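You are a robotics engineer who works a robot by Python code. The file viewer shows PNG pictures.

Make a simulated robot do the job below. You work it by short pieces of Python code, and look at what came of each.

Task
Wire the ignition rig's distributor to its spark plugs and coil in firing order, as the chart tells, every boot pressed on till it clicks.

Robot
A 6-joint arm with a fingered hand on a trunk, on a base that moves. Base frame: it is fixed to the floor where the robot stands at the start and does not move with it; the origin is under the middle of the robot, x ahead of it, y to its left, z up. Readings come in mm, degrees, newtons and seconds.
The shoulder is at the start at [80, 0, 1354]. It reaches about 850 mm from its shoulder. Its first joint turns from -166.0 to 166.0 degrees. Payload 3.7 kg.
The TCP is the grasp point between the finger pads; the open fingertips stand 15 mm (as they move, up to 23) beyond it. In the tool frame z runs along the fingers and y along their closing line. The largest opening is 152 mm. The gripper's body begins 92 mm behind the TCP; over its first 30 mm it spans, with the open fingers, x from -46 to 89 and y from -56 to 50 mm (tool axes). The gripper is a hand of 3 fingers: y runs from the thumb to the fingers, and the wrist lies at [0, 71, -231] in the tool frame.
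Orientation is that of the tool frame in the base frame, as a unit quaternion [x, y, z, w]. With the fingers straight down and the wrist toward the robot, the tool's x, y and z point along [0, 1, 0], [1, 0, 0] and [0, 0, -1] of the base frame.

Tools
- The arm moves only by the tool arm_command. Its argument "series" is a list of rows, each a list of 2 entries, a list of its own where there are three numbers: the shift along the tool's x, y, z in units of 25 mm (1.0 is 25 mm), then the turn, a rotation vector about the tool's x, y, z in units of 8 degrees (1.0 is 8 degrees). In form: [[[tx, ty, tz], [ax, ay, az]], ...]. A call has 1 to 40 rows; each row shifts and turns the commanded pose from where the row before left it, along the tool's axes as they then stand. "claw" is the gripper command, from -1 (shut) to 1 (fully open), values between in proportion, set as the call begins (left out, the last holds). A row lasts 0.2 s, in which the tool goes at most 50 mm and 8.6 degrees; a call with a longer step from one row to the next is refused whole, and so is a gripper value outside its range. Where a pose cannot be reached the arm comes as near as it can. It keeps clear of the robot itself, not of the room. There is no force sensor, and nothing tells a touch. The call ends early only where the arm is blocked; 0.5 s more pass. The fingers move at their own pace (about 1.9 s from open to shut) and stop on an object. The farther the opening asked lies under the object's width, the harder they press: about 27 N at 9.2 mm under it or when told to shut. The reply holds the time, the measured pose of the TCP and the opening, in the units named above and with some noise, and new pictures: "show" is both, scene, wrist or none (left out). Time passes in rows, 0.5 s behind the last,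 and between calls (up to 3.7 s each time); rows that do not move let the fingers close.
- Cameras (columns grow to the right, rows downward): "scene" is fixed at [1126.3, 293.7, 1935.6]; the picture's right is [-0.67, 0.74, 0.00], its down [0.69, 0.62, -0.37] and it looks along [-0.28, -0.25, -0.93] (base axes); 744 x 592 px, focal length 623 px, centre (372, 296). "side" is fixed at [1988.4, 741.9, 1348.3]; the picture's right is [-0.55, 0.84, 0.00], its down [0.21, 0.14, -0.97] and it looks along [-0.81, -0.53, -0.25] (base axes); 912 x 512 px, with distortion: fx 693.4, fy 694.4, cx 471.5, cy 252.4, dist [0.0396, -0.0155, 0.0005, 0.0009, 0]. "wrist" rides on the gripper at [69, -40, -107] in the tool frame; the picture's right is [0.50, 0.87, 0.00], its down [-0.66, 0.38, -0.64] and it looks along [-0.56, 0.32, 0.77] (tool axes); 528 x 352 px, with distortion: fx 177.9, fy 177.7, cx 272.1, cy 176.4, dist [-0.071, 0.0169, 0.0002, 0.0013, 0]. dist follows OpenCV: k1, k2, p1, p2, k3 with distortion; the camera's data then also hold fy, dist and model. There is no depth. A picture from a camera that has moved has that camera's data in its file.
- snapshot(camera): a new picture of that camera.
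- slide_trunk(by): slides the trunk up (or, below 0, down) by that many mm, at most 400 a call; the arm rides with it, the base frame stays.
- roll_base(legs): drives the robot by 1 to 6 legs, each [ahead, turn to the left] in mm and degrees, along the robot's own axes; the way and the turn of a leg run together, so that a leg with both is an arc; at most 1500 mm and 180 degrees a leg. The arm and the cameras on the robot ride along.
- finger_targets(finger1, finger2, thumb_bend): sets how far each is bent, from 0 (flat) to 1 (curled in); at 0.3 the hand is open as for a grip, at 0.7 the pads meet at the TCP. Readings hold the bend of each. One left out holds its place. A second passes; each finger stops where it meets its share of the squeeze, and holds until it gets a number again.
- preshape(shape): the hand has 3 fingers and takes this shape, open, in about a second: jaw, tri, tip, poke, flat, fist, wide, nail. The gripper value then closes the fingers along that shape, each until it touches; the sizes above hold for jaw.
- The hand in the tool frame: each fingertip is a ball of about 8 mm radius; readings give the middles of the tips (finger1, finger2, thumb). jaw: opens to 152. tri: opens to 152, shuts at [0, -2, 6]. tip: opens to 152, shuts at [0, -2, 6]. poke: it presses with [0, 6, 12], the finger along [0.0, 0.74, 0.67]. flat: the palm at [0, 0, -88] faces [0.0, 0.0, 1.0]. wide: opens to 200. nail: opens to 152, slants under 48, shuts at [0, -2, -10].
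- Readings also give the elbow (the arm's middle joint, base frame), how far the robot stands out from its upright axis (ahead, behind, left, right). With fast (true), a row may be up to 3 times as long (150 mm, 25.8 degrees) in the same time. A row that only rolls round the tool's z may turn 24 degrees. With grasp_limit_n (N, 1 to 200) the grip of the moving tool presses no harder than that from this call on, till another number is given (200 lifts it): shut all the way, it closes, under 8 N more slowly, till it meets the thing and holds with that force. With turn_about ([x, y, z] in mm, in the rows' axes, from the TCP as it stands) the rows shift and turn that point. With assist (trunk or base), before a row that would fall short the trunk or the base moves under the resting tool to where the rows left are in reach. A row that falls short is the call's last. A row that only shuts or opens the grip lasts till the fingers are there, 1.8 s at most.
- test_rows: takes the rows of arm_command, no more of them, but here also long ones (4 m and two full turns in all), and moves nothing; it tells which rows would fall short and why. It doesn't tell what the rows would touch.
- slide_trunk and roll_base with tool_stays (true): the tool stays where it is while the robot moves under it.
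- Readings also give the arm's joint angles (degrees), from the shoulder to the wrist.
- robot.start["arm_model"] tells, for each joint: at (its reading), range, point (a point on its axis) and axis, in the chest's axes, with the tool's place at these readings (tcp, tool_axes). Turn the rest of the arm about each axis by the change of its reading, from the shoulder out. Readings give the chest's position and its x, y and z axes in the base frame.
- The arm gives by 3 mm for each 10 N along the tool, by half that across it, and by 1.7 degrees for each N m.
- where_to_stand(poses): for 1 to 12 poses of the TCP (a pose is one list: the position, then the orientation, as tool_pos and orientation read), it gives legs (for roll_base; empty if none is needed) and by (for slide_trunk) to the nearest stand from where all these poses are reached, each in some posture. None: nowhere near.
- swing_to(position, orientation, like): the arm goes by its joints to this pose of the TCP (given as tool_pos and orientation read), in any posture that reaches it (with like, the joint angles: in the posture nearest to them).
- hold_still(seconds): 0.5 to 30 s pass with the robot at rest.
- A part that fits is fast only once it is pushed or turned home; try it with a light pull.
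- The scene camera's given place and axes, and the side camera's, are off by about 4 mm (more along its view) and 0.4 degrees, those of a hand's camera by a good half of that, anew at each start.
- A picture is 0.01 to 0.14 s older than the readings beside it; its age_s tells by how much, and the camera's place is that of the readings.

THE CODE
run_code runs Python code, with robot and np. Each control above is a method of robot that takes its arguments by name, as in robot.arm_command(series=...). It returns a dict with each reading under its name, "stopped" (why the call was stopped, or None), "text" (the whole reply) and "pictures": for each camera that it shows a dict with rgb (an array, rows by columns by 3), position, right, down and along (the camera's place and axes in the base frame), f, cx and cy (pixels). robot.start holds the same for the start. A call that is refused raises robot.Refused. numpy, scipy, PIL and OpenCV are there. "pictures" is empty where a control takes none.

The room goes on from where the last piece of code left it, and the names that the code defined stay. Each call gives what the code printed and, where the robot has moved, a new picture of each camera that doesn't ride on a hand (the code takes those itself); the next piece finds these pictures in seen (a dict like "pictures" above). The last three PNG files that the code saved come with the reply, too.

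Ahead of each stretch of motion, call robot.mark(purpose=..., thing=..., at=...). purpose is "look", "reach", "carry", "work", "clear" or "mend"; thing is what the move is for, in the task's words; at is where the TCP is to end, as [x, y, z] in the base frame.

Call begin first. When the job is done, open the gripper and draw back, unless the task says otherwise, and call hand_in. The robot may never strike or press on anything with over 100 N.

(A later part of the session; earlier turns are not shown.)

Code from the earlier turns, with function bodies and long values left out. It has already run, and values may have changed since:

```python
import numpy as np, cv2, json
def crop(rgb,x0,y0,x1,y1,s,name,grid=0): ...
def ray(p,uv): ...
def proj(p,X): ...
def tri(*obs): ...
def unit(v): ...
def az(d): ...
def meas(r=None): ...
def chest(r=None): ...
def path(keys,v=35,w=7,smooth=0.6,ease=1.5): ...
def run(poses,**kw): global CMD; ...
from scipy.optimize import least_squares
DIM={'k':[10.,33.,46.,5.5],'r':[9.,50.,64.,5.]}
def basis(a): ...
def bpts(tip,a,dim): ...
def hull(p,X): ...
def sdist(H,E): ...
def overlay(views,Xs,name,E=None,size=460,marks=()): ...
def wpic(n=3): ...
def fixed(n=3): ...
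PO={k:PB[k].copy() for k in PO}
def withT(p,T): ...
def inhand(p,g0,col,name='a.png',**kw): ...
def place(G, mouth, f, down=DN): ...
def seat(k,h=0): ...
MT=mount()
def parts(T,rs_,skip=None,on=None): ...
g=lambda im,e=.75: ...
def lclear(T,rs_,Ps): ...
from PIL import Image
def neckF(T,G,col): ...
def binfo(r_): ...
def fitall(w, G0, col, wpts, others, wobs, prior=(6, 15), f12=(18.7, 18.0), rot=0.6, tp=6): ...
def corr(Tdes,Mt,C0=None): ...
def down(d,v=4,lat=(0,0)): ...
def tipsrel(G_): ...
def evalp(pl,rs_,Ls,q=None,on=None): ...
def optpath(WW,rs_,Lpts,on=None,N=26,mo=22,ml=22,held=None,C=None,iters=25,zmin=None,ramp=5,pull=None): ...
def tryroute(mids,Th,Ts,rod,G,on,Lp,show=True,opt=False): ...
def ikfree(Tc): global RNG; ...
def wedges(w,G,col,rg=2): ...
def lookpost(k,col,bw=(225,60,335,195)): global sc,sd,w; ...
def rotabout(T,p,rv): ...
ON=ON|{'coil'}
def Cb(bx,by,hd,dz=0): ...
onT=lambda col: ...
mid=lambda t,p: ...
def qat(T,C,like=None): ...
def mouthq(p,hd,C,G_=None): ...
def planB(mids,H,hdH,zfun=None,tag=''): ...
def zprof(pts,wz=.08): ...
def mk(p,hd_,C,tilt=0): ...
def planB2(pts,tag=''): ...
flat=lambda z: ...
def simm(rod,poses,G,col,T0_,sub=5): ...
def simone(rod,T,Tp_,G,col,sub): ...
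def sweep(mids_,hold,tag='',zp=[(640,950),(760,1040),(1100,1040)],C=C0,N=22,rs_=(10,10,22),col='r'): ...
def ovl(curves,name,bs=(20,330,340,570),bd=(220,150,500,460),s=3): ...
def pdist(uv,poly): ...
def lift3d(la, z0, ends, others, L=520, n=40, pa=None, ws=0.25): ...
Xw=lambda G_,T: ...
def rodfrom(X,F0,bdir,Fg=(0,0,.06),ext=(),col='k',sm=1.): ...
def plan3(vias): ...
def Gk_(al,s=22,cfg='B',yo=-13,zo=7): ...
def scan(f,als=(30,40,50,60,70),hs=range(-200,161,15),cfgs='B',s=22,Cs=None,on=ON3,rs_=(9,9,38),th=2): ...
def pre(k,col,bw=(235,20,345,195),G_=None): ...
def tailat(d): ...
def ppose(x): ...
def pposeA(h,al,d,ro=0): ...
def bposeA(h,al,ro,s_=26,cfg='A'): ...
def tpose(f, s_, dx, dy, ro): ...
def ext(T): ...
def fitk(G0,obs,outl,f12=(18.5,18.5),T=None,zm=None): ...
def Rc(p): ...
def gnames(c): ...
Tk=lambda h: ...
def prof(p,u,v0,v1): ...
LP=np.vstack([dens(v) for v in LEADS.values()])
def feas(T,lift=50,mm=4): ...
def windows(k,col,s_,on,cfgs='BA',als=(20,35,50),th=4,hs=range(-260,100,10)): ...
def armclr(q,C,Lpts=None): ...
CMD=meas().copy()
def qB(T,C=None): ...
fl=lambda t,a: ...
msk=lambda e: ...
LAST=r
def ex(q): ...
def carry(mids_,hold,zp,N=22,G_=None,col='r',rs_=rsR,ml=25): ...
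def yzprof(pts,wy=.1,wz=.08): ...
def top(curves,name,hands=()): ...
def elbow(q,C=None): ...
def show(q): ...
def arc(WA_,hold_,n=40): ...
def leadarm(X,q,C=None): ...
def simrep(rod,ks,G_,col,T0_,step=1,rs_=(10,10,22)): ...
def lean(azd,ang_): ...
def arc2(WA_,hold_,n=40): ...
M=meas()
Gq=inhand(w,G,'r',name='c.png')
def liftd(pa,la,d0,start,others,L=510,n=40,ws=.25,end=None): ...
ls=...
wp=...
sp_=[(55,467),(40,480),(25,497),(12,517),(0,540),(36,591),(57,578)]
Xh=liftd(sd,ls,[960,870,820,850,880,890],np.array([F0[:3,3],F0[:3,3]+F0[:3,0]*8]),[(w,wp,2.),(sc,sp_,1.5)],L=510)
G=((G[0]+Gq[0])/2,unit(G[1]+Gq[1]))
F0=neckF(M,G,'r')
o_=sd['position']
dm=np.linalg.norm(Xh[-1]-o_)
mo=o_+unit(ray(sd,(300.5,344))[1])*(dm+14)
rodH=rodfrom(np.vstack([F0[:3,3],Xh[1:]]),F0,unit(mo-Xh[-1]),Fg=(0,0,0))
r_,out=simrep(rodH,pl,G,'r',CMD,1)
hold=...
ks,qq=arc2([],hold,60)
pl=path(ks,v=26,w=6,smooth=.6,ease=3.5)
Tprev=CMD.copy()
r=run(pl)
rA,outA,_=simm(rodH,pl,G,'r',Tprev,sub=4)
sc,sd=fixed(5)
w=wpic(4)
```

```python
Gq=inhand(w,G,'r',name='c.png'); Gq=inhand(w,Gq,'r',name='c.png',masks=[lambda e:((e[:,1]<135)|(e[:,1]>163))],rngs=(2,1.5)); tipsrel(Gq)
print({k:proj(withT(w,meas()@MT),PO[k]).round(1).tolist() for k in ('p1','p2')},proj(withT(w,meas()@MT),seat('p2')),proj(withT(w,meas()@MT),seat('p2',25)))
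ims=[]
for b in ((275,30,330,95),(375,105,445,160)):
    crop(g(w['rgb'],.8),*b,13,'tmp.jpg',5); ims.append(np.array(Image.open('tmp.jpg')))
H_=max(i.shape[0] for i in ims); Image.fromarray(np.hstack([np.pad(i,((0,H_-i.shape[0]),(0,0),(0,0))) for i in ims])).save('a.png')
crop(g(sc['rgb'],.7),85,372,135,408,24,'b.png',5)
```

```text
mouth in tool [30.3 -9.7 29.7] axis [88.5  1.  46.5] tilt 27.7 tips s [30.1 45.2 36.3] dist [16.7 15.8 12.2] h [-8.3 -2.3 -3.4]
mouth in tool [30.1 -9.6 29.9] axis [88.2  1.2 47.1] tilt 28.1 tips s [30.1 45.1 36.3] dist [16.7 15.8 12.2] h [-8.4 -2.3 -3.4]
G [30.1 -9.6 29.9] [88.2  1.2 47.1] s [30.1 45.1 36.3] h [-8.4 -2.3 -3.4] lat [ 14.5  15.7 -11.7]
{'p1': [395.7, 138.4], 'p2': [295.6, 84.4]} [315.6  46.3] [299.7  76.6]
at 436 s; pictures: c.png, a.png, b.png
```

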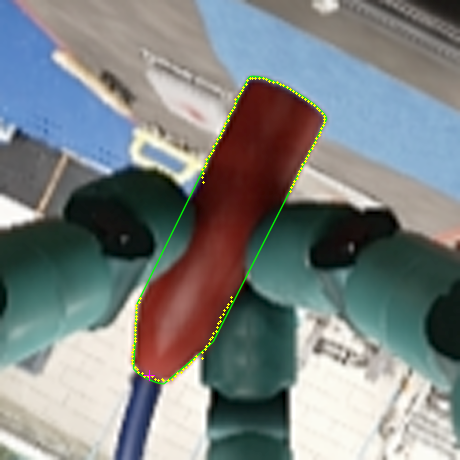

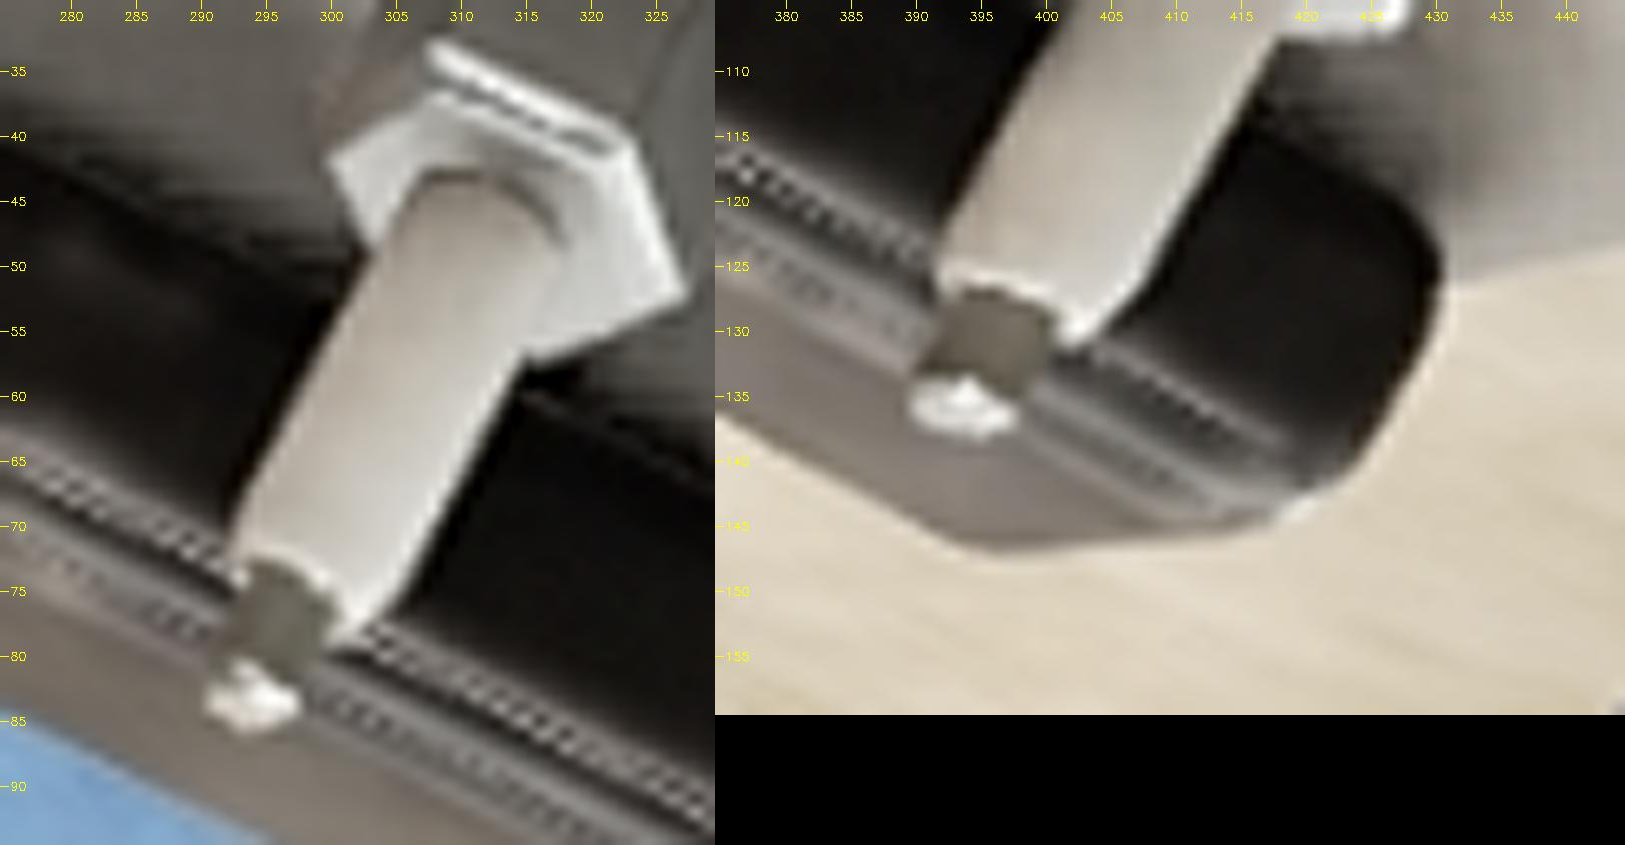

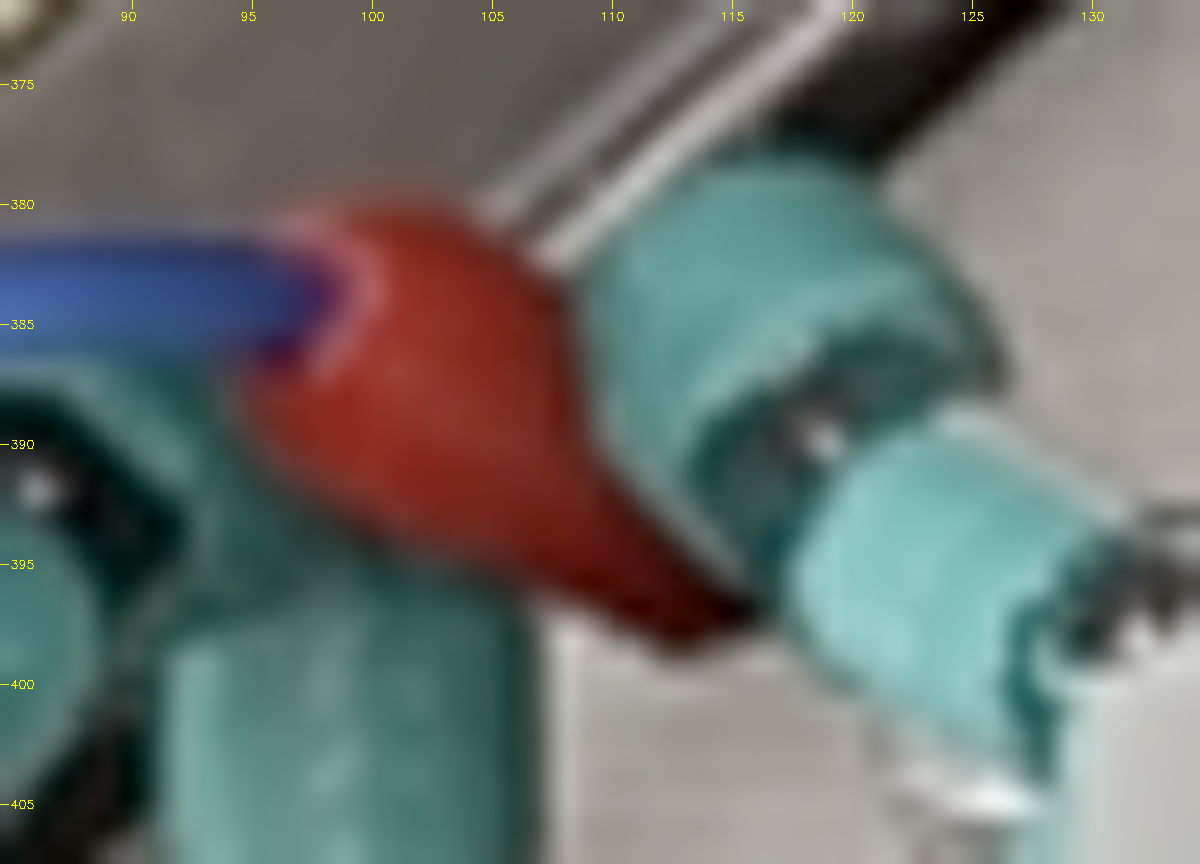

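```python
wp_=wedges(w,Gq,'r'); print(len(wp_))
G1,Mt=fitall(w,Gq,'r',wp_,[(sc,[(101,379.8),(104,380.6),(94.2,388),(96,391),(99,393.6),(103,395.3),(108,397),(112.5,399),(115.5,398)],np.array((96.5,384.))),(sd,[(280.6,297.5),(279.6,300),(277,301)],None)],[(PO['p2'],np.array((294.0,83.6))),(PO['p1'],np.array((393.6,135.8)))],f12=(16.8,16.2))
tipsrel(G1); C00=CMD.copy()
for h in (50,30,15,2,-8):
    T=place(G1,seat('p2',h),-112); print(h,parts(T,(10,10,22),skip='p2'),lclear(T,(10,10,22),LP),qB(T).round())
```

```text
33
G [29.6 -9.4 31.3] [86.5  1.9 50.2] tilt 30.1 pose off [ 1.5  1.4  0.9 -0.  -0.3 -0.2] px off [ 1.2 -0.2  0.   0.3] cost 21.2
world mouth [1237.9 -146.   978.8] axis [  -1.1   -2.1 -100. ]
G [29.6 -9.4 31.3] [86.5  1.9 50.2] s [30.6 45.3 36.7] h [-8.9 -2.3 -3.6] lat [ 14.4  15.7 -11.8]
50 {'f1': (56.2, 'p1'), 'f2': (81.7, 'p1'), 'th': (65.2, 'p3'), 'palm': (88.7, 'T2'), 'wrist': (134.8, 'T2'), 'cam': (24.2, 'T2')} 20.3 [  54.   43.    0.   56.  -70. -105.  -25.]
30 {'f1': (44.8, 'p1'), 'f2': (68.8, 'p1'), 'th': (60.2, 'p3'), 'palm': (73.6, 'T3'), 'wrist': (120.7, 'T2'), 'cam': (14.9, 'T2')} 15.3 [  54.   43.    0.   52.  -69. -103.  -21.]
15 {'f1': (39.9, 'p1'), 'f2': (60.8, 'cover'), 'th': (57.7, 'p3'), 'palm': (63.2, 'T3'), 'wrist': (110.9, 'T2'), 'cam': (13.9, 'T2')} 12.7 [  54.   43.    0.   48.  -68. -102.  -18.]
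2 {'f1': (37.7, 'block'), 'f2': (50.0, 'cover'), 'th': (52.5, 'block'), 'palm': (55.5, 'T3'), 'wrist': (103.1, 'T2'), 'cam': (8.4, 'T2')} 12.3 [  54.   44.    0.   44.  -67. -100.  -14.]
-8 {'f1': (27.7, 'block'), 'f2': (42.3, 'cover'), 'th': (42.5, 'block'), 'palm': (50.6, 'T3'), 'wrist': (97.6, 'T2'), 'cam': (4.9, 'T2')} 12.8 [ 54.  44.   0.  40. -67. -99. -12.]
at 436 s; pictures: none, as the robot has not moved
```

```python
G=G1; HP2=-115
for h in (30,2,-8):
    T=place(G1,seat('p2',h),HP2); print(h,parts(T,(10,10,22),skip='p2')['cam'],qB(T).round())
Ta=corr(place(G,seat('p2',39),HP2),Mt,C00); Tb=corr(place(G,seat('p2',14),HP2),Mt,C00)
robot.mark(purpose='carry',thing='red boot onto plug 2',at=Tb[:3,3].round().tolist())
pl=path([CMD,Ta,Tb],v=7,w=2,smooth=.4,ease=1.5); print(len(pl)); r=run(pl); print(r['fingertips'])
lookpost('p2','r')
```

```text
30 (21.7, 'T2') [  54.   46.    0.   45.  -68. -105.  -17.]
2 (14.5, 'T2') [  54.   48.    0.   35.  -66. -101.   -9.]
-8 (11.7, 'T2') [  54.   50.    0.   29.  -65. -100.   -5.]
7
t 437.8 pos [1247.0, -137.3, 982.0] dev [-1.4 -0.6  2.2] ang [-0.3 -0.   0. ] q [53.9, 46.3, 0.0, 40.6, -67.2, -102.4, -12.6] stopped None
[[9.0, 3.6, 7.1], [-10.0, 5.6, 7.2], [-0.1, -21.8, 9.8]]
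at 439 s; pictures: scene, side, b.png, a.png
```

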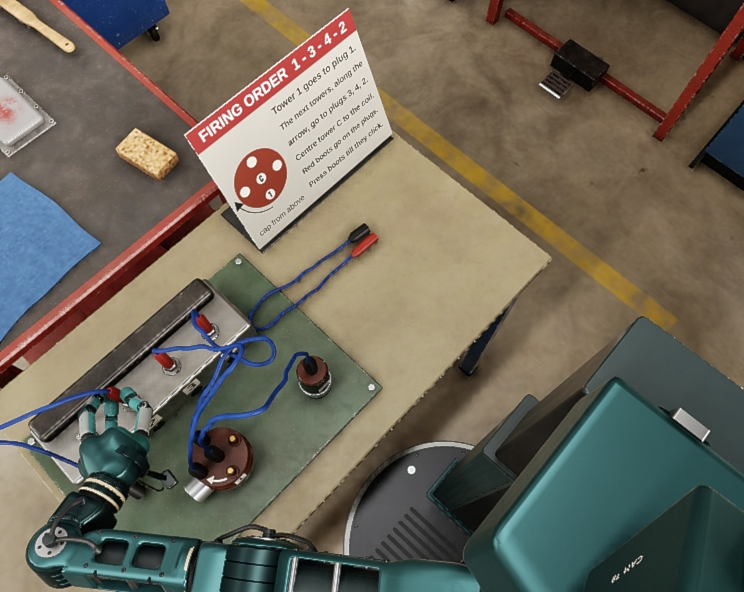

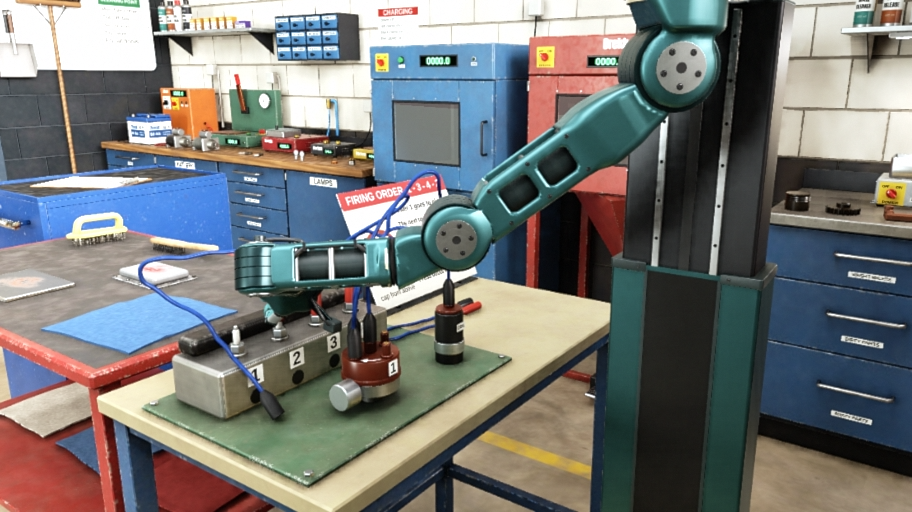

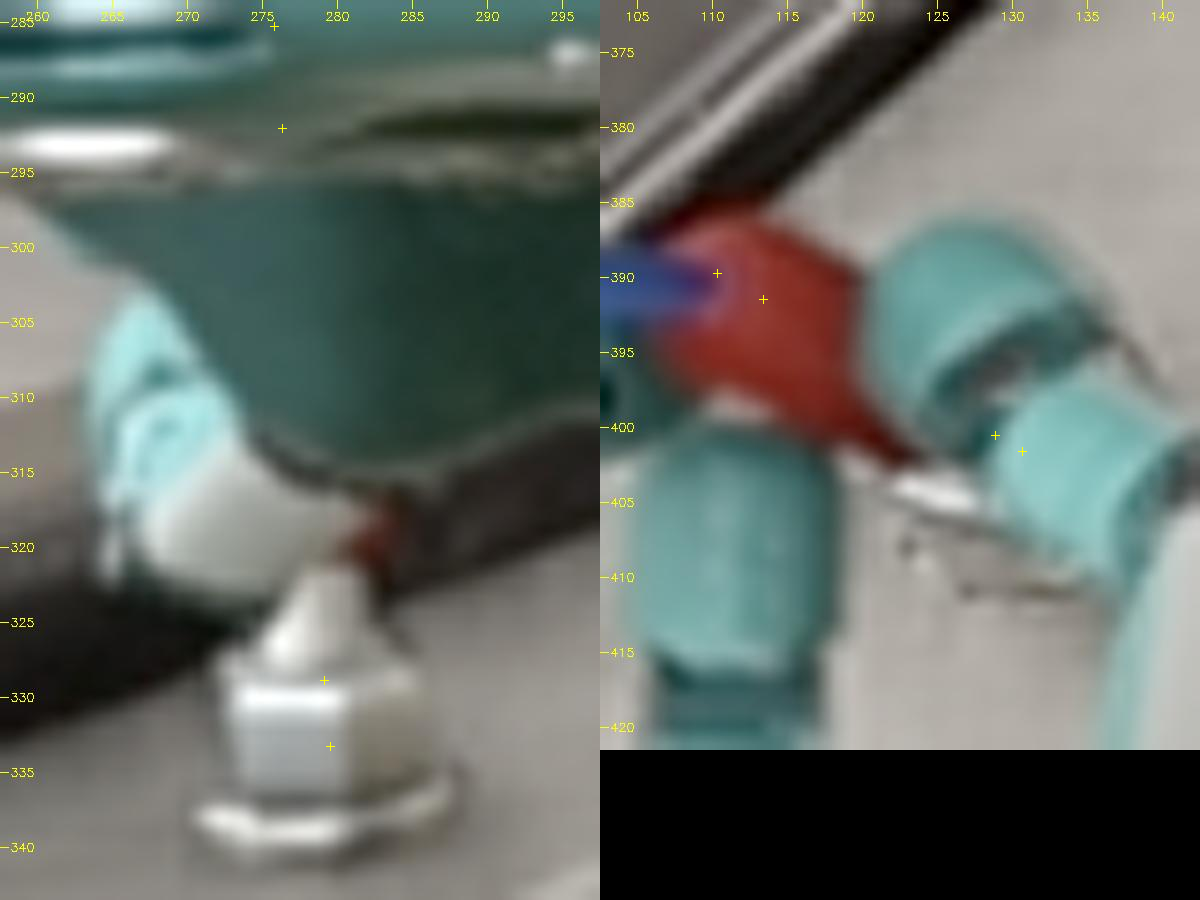

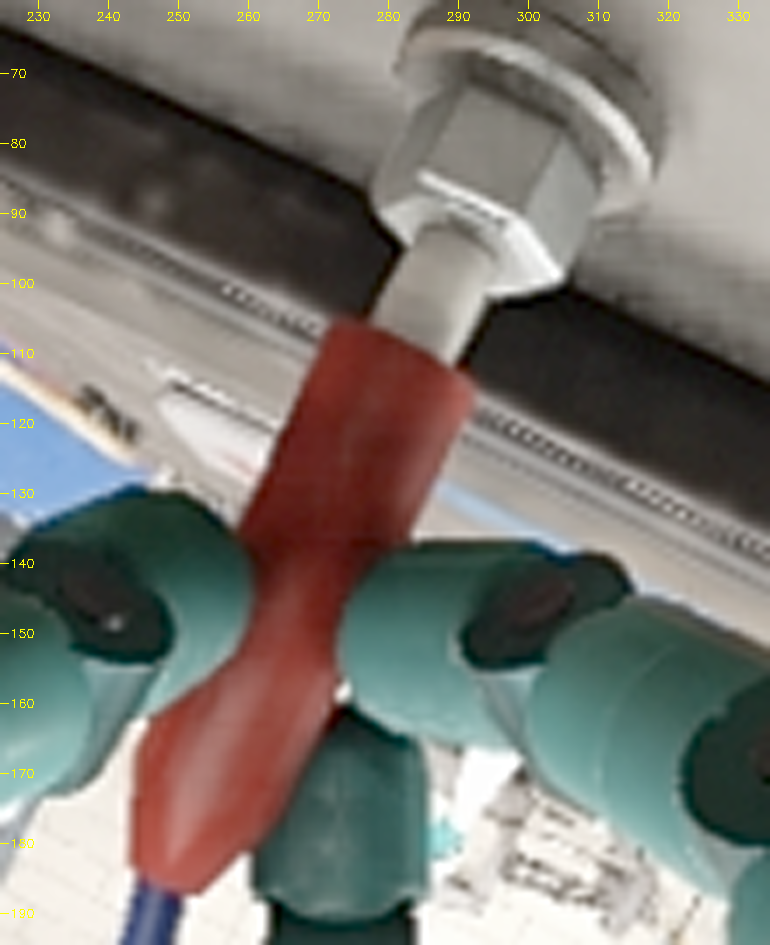

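```python
Gq=inhand(w,G,'r',name='c.png',rngs=(3,2,1.5),masks=[lambda e:((e[:,1]<130)|(e[:,1]>163))]); tipsrel(Gq)
lt=az(HP2-90)[:2]
robot.mark(purpose='work',thing='press the red boot onto plug 2',at=(CMD[:3,3]+[0,0,-22]).round().tolist())
r=down(18,v=5,lat=lt*1.2); d1=meas()[2,3]-CMD[2,3]
r=down(4.5,lat=lt*1.2); d2=meas()[2,3]-CMD[2,3]; print(d1,d2)
lookpost('p2','r')
```

```text
mouth in tool [27.9 -9.5 31.6] axis [86.4 -1.1 50.4] tilt 30.3 tips s [28.8 45.2 35. ] dist [17.3 14.8 13.6] h [-11.6  -1.9  -4.9]
G [27.9 -9.5 31.6] [86.4 -1.1 50.4] s [28.8 45.2 35. ] h [-11.6  -1.9  -4.9] lat [ 12.9  14.6 -12.7]
t 440.5 pos [1247.8, -136.8, 970.9] dev [ 0.5 -0.6  9.1] ang [-1.   0.3 -0.4] q [53.8, 47.6, 0.0, 34.8, -66.8, -100.7, -7.8] stopped None
  tips [[9.3, 5.2, 5.2], [-12.1, 6.5, 9.7], [0.3, -19.4, 9.0]]
t 441.4 pos [1248.4, -135.6, 965.5] dev [2.2 0.1 8.2] ang [-0.9  0.   0.1] q [53.7, 47.6, 0.0, 33.9, -66.4, -100.2, -6.9] stopped None
  tips [[5.6, 2.7, 8.5], [-9.5, 5.6, 7.9], [0.3, -19.4, 9.0]]
9.096376989644455 8.196376989644477
at 442 s; pictures: scene, side, c.png, b.png, a.png
```

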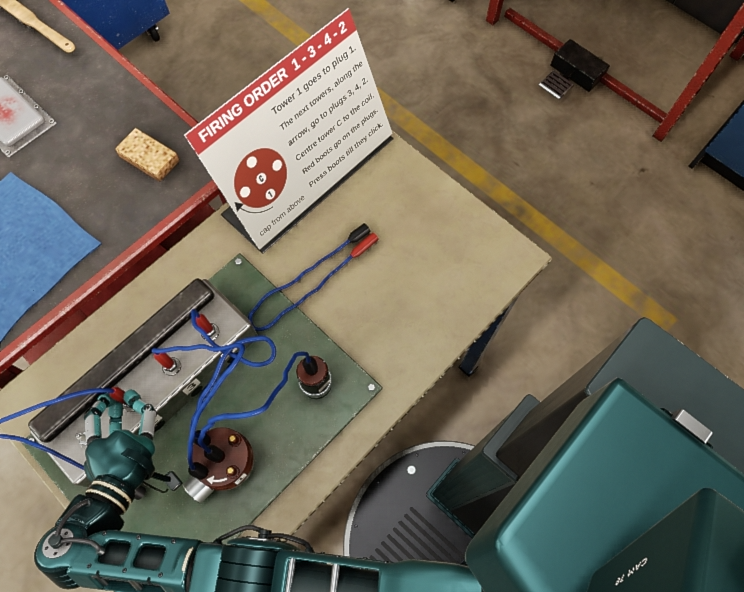

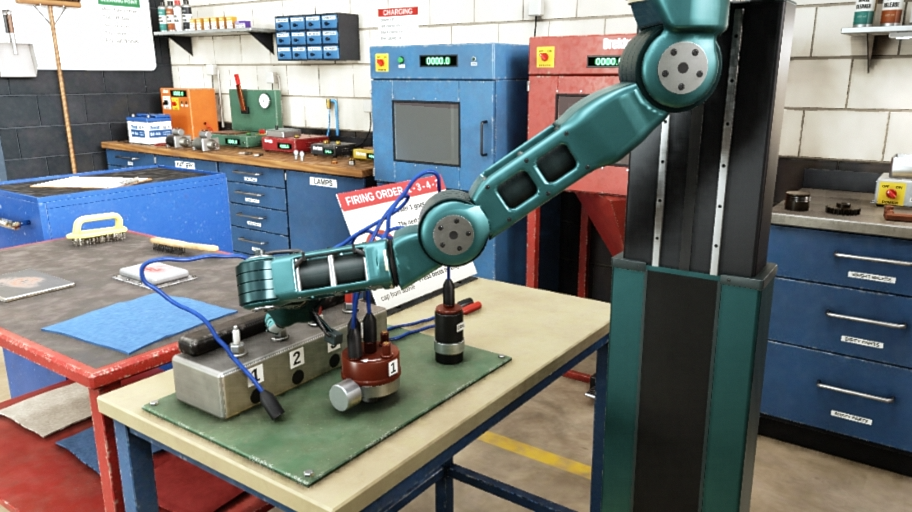

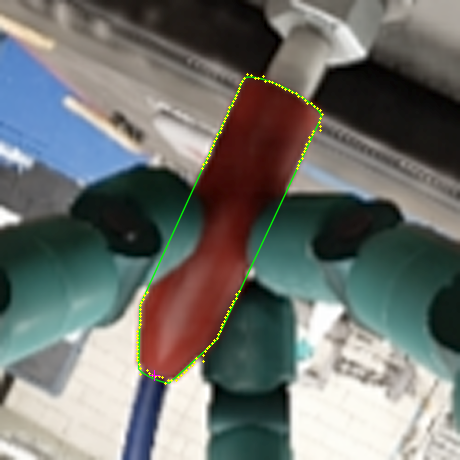

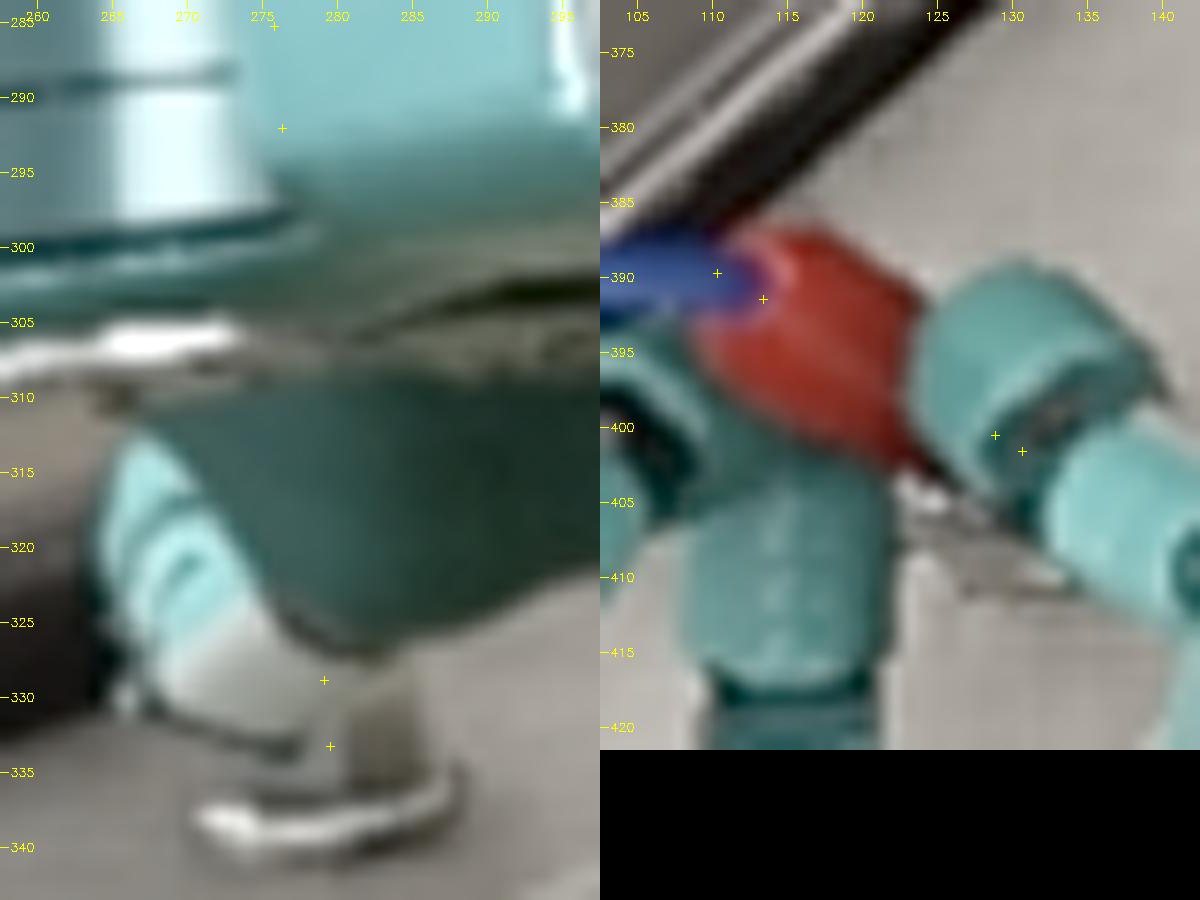

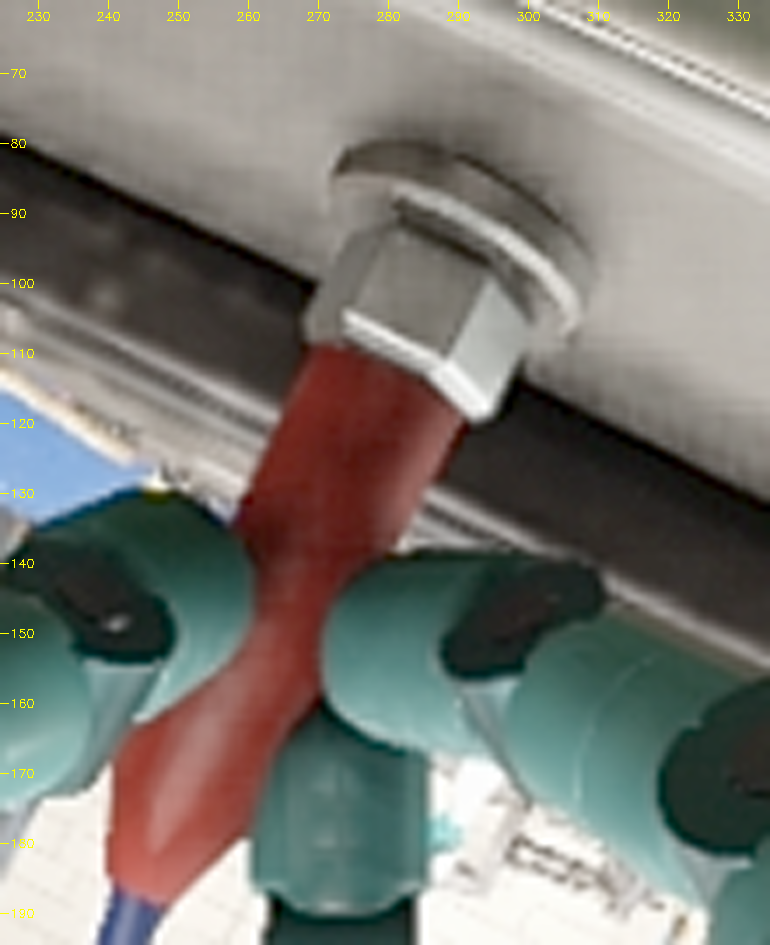

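```python
robot.mark(purpose='work',thing='light pull on the red boot of plug 2',at=(CMD[:3,3]+[0,0,11]).round().tolist())
r=down(-11.5,v=5,lat=-lt*2.0)
lookpost('p2','r')
```

```text
t 442.7 pos [1248.9, -136.6, 966.9] dev [ 0.9 -0.  -1.9] ang [ 0.4  0.1 -0.1] q [53.8, 46.9, 0.0, 36.7, -66.2, -101.3, -9.9] stopped None
  tips [[10.5, 6.0, 5.5], [-8.1, 4.7, 7.9], [0.3, -19.4, 9.0]]
at 443 s; pictures: scene, side, b.png, a.png
```

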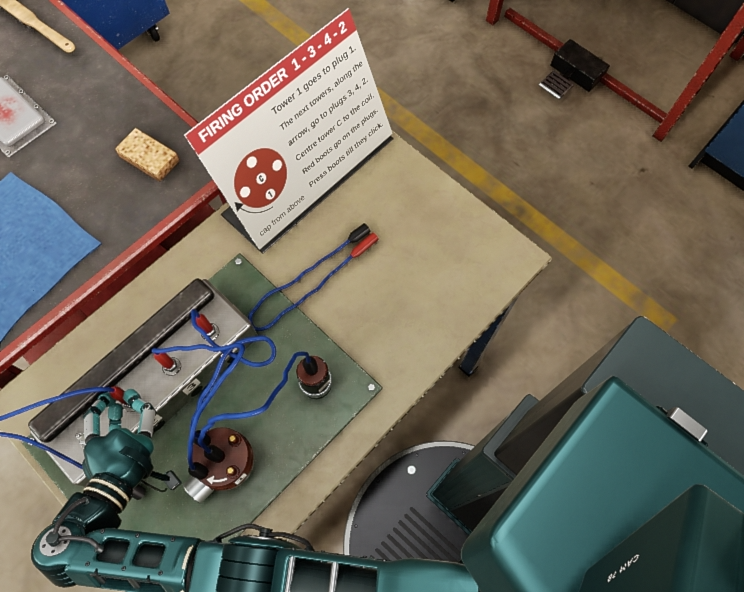

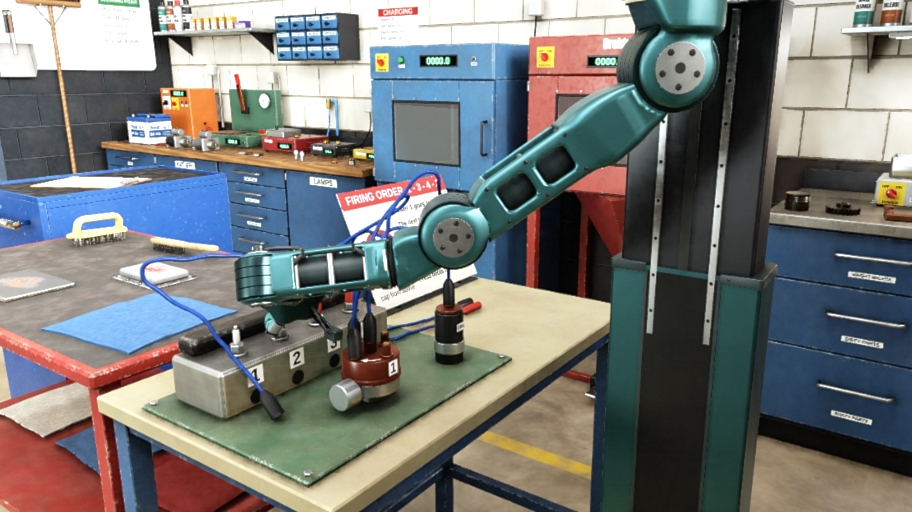

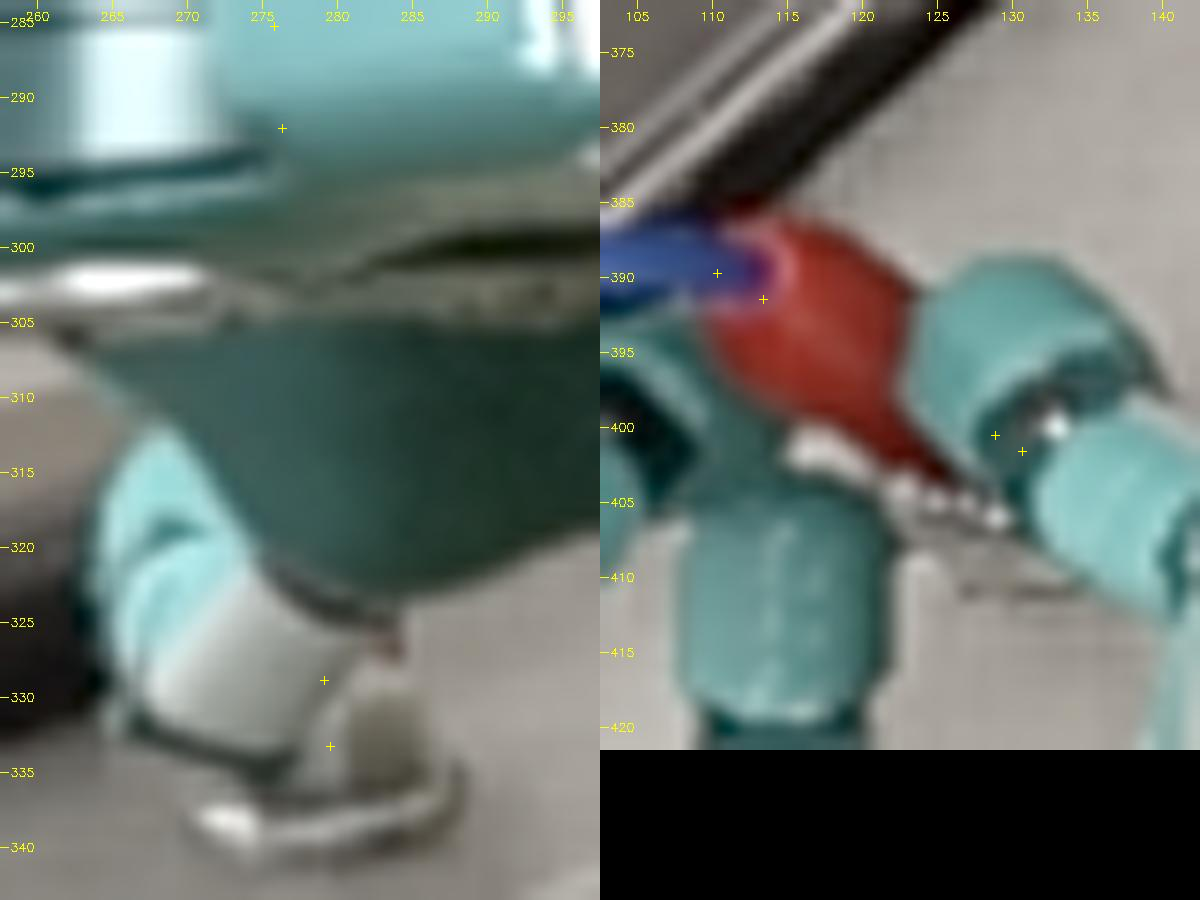

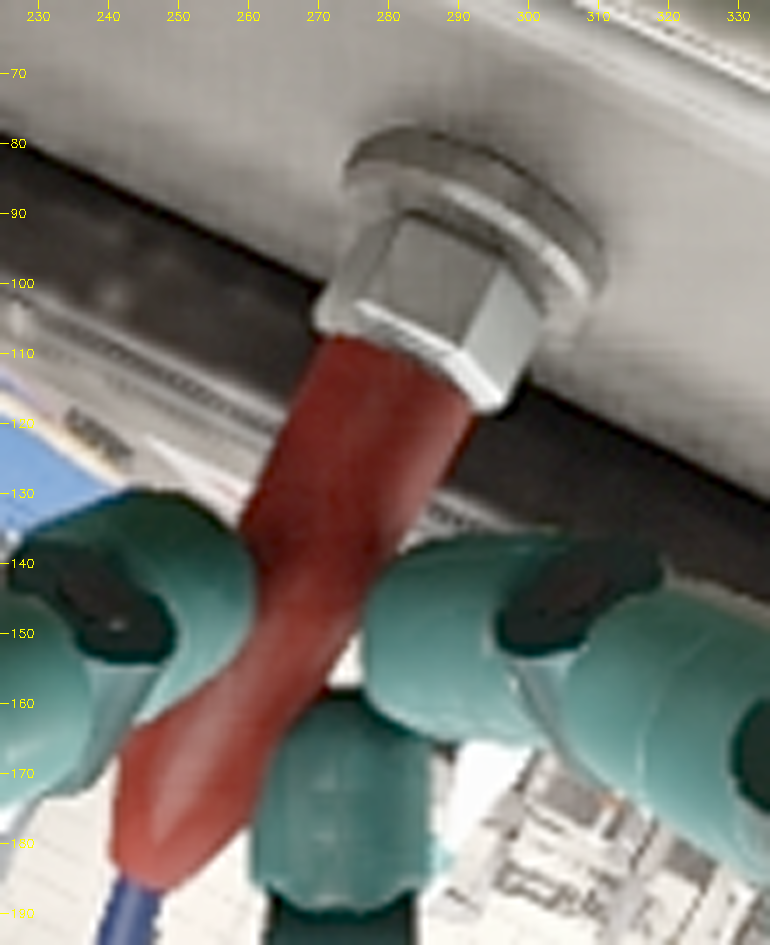

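```python
ON.add('p2'); sc,sd=fixed(6)
crop(g(sd['rgb'],.7),240,365,300,430,15,'a.png',5); crop(g(sc['rgb'],.6),100,460,170,515,15,'b.png',5); crop(g(sd['rgb'],.8),125,235,305,430,6,'c.png',10)
print(chest(),LAST['text'])
```

```text
[[   1.    -0.     0.  1002.9]
 [   0.     1.    -0.   443.2]
 [  -0.     0.     1.  1352.9]
 [   0.     0.     0.     1. ]] time_s: 442.7
tool_pos: [1248.9, -136.6, 966.9]
orientation: [0.724, 0.477, -0.424, 0.263]
gripper_width: 13.8
shape: fingers
bend: [0.68, 0.69, 0.66]
fingertips: [[10.5, 6.0, 5.5], [-8.1, 4.7, 7.9], [0.3, -19.4, 9.0]]
joint angles: [53.8, 46.9, 0.0, 36.7, -66.2, -101.3, -9.9]
elbow: [1244.7, 225.0, 1143.5]
joints allow a turn about the tool's z of: [200.0, -140.0]
trunk travel left (down, up): [-714.0, 126.0]
robot x, y, heading: [1001.1, 444.0, 0.3]
stands out: [449.0, 268.0, 304.0, 602.0]
chest position: [1002.9, 443.2, 1352.9]
chest axes: [[1.0, 0.0032, -0.0005], [-0.0032, 1.0, 0.0006], [0.0005, -0.0006, 1.0]]
at 443 s; pictures: a.png, b.png, c.png
```

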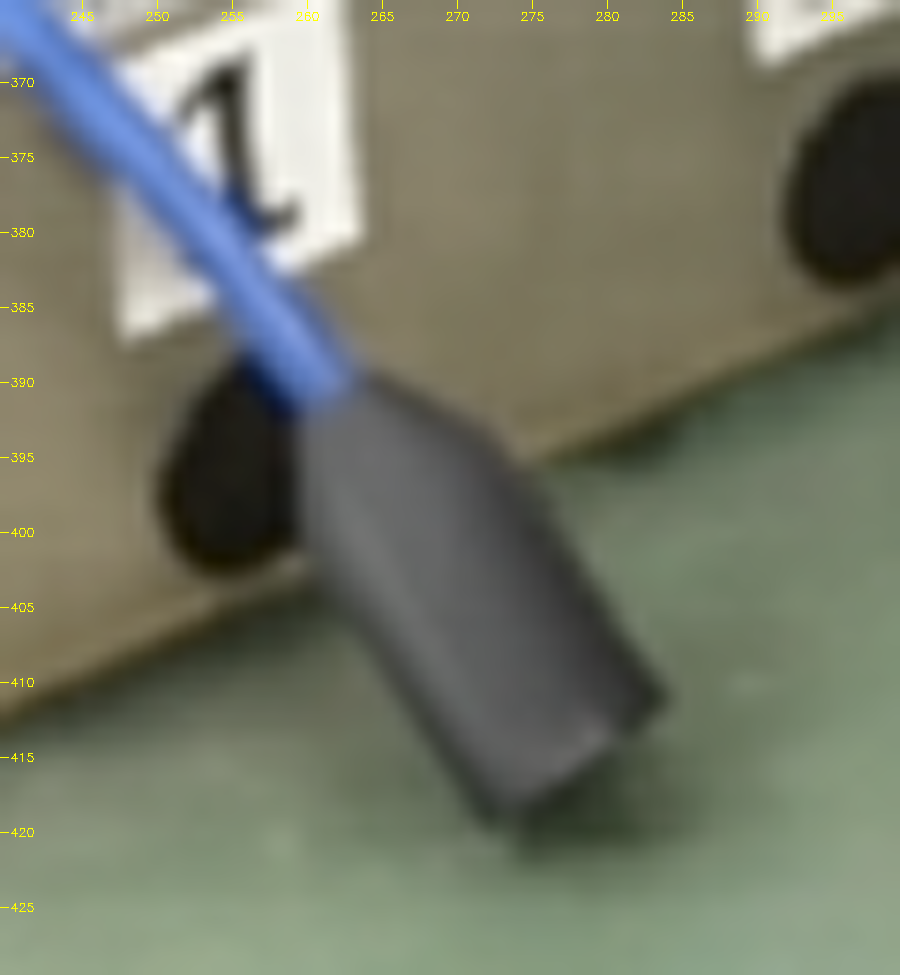

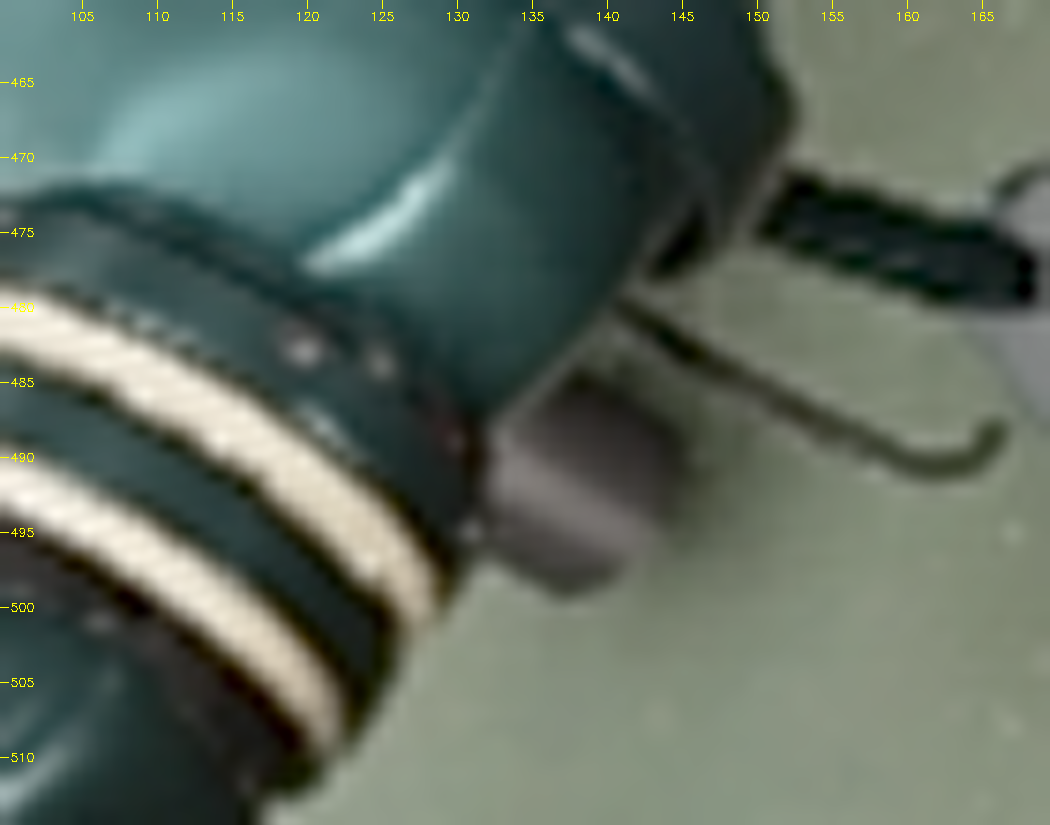

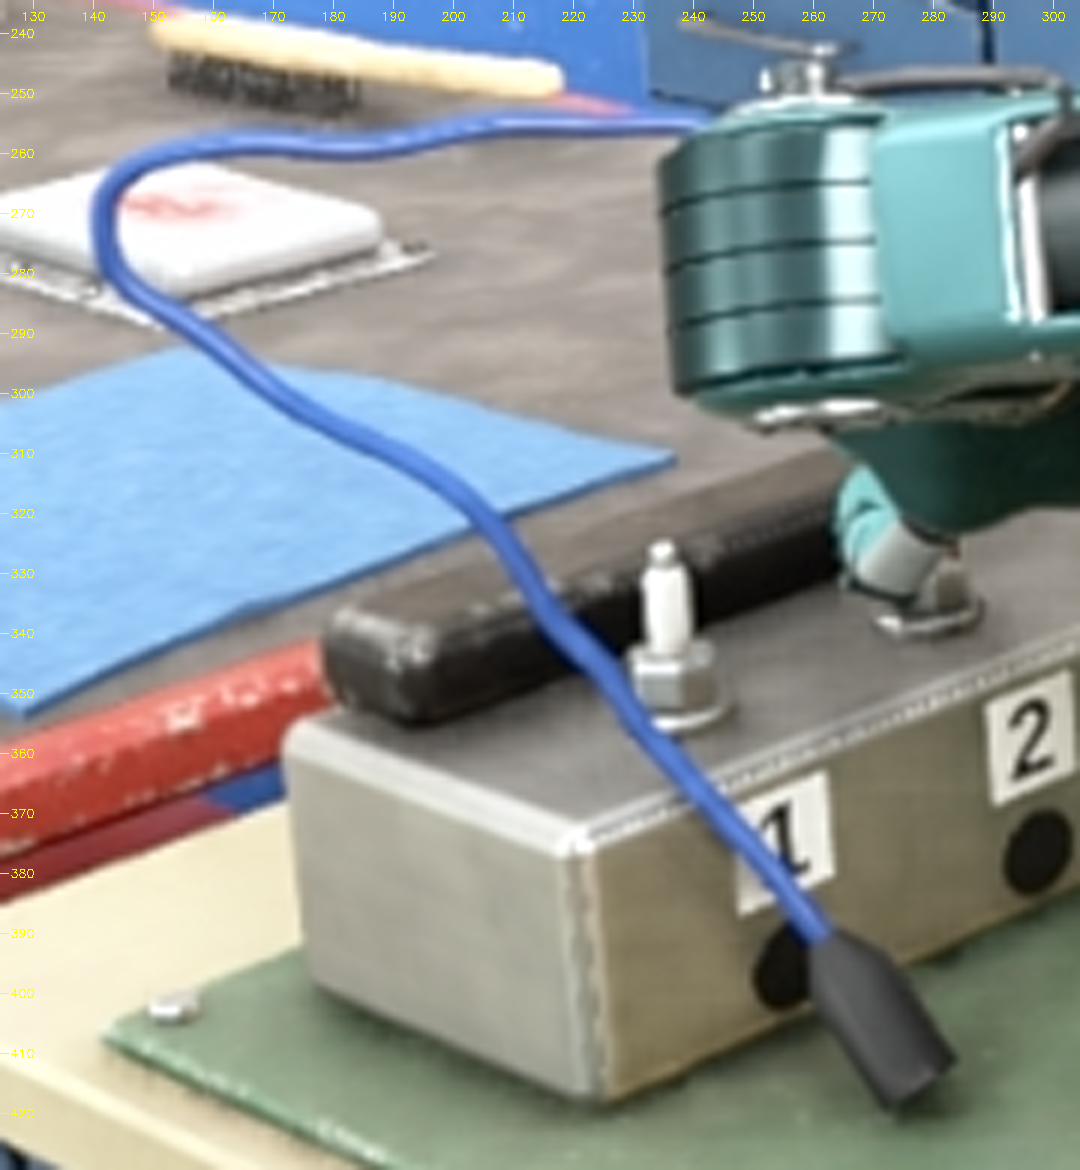

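```python
def fitout(t0,a0,col,outl,pts=(),zmin=None,name=None):
    u,v=basis(unit(a0)); dim=DIM[col]
    def un(x): return np.array(t0)+x[:3],unit(unit(a0)+np.radians(x[3])*u+np.radians(x[4])*v)
    def f(x):
        t,a=un(x); X=bpts(t,a,dim); o=[sdist(hull(p,X),np.array(P_,float))/sg for p,P_,sg in outl]+[(proj(p,t-a*s_)-uv)/sg for p,s_,uv,sg in pts]+[x[:3]/30,x[3:]/40]
        if zmin is not None: o.append([(X[:,2].min()-zmin)/1.5])
        return np.concatenate(o)
    s=least_squares(f,np.zeros(5),loss='soft_l1',f_scale=2); t,a=un(s.x); X=bpts(t,a,dim)
    print('mouth',t,'neck',t-a*dim[2],'az',round(np.degrees(np.arctan2(a[1],a[0]))%360,1),'el',round(np.degrees(np.arcsin(a[2])),1),'zmin',X[:,2].min().round(1),'cost',round(s.cost,1))
    if name: overlay([p for p,_,_ in outl],[X],name,[np.array(P_,float) for _,P_,_ in outl])
    return t,a,dim
t0=tri((sd,(278,415)),(sc,(141,493)))[0]; print(t0)
fk2=fitout(t0,[-.25,.55,-.8],'k',[(sd,[(264,389.2),(271,393),(275,398),(279,404.5),(284,411),(279,415.5),(272.5,419.5),(268,412.5),(263,405),(259.8,399.5),(259.2,393)],.5),(sc,[(138.5,484.5),(142.5,486.5),(145,490.5),(143.5,495),(140,498.5),(136,499),(132.5,497)],.5)],[(sd,46.1,np.array((261.3,390.5)),.6)],zmin=826,name='a.png')
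crop(g(sc['rgb'],.7),0,375,130,480,10,'b.png',10)
```

```text
[1333.5  -45.2  837.1]
mouth [1334.4  -45.6  835.9] neck [1338.   -73.5  872.4] az 97.2 el -52.3 zmin 829.0 cost 11.1
at 443 s; pictures: a.png, b.png
```

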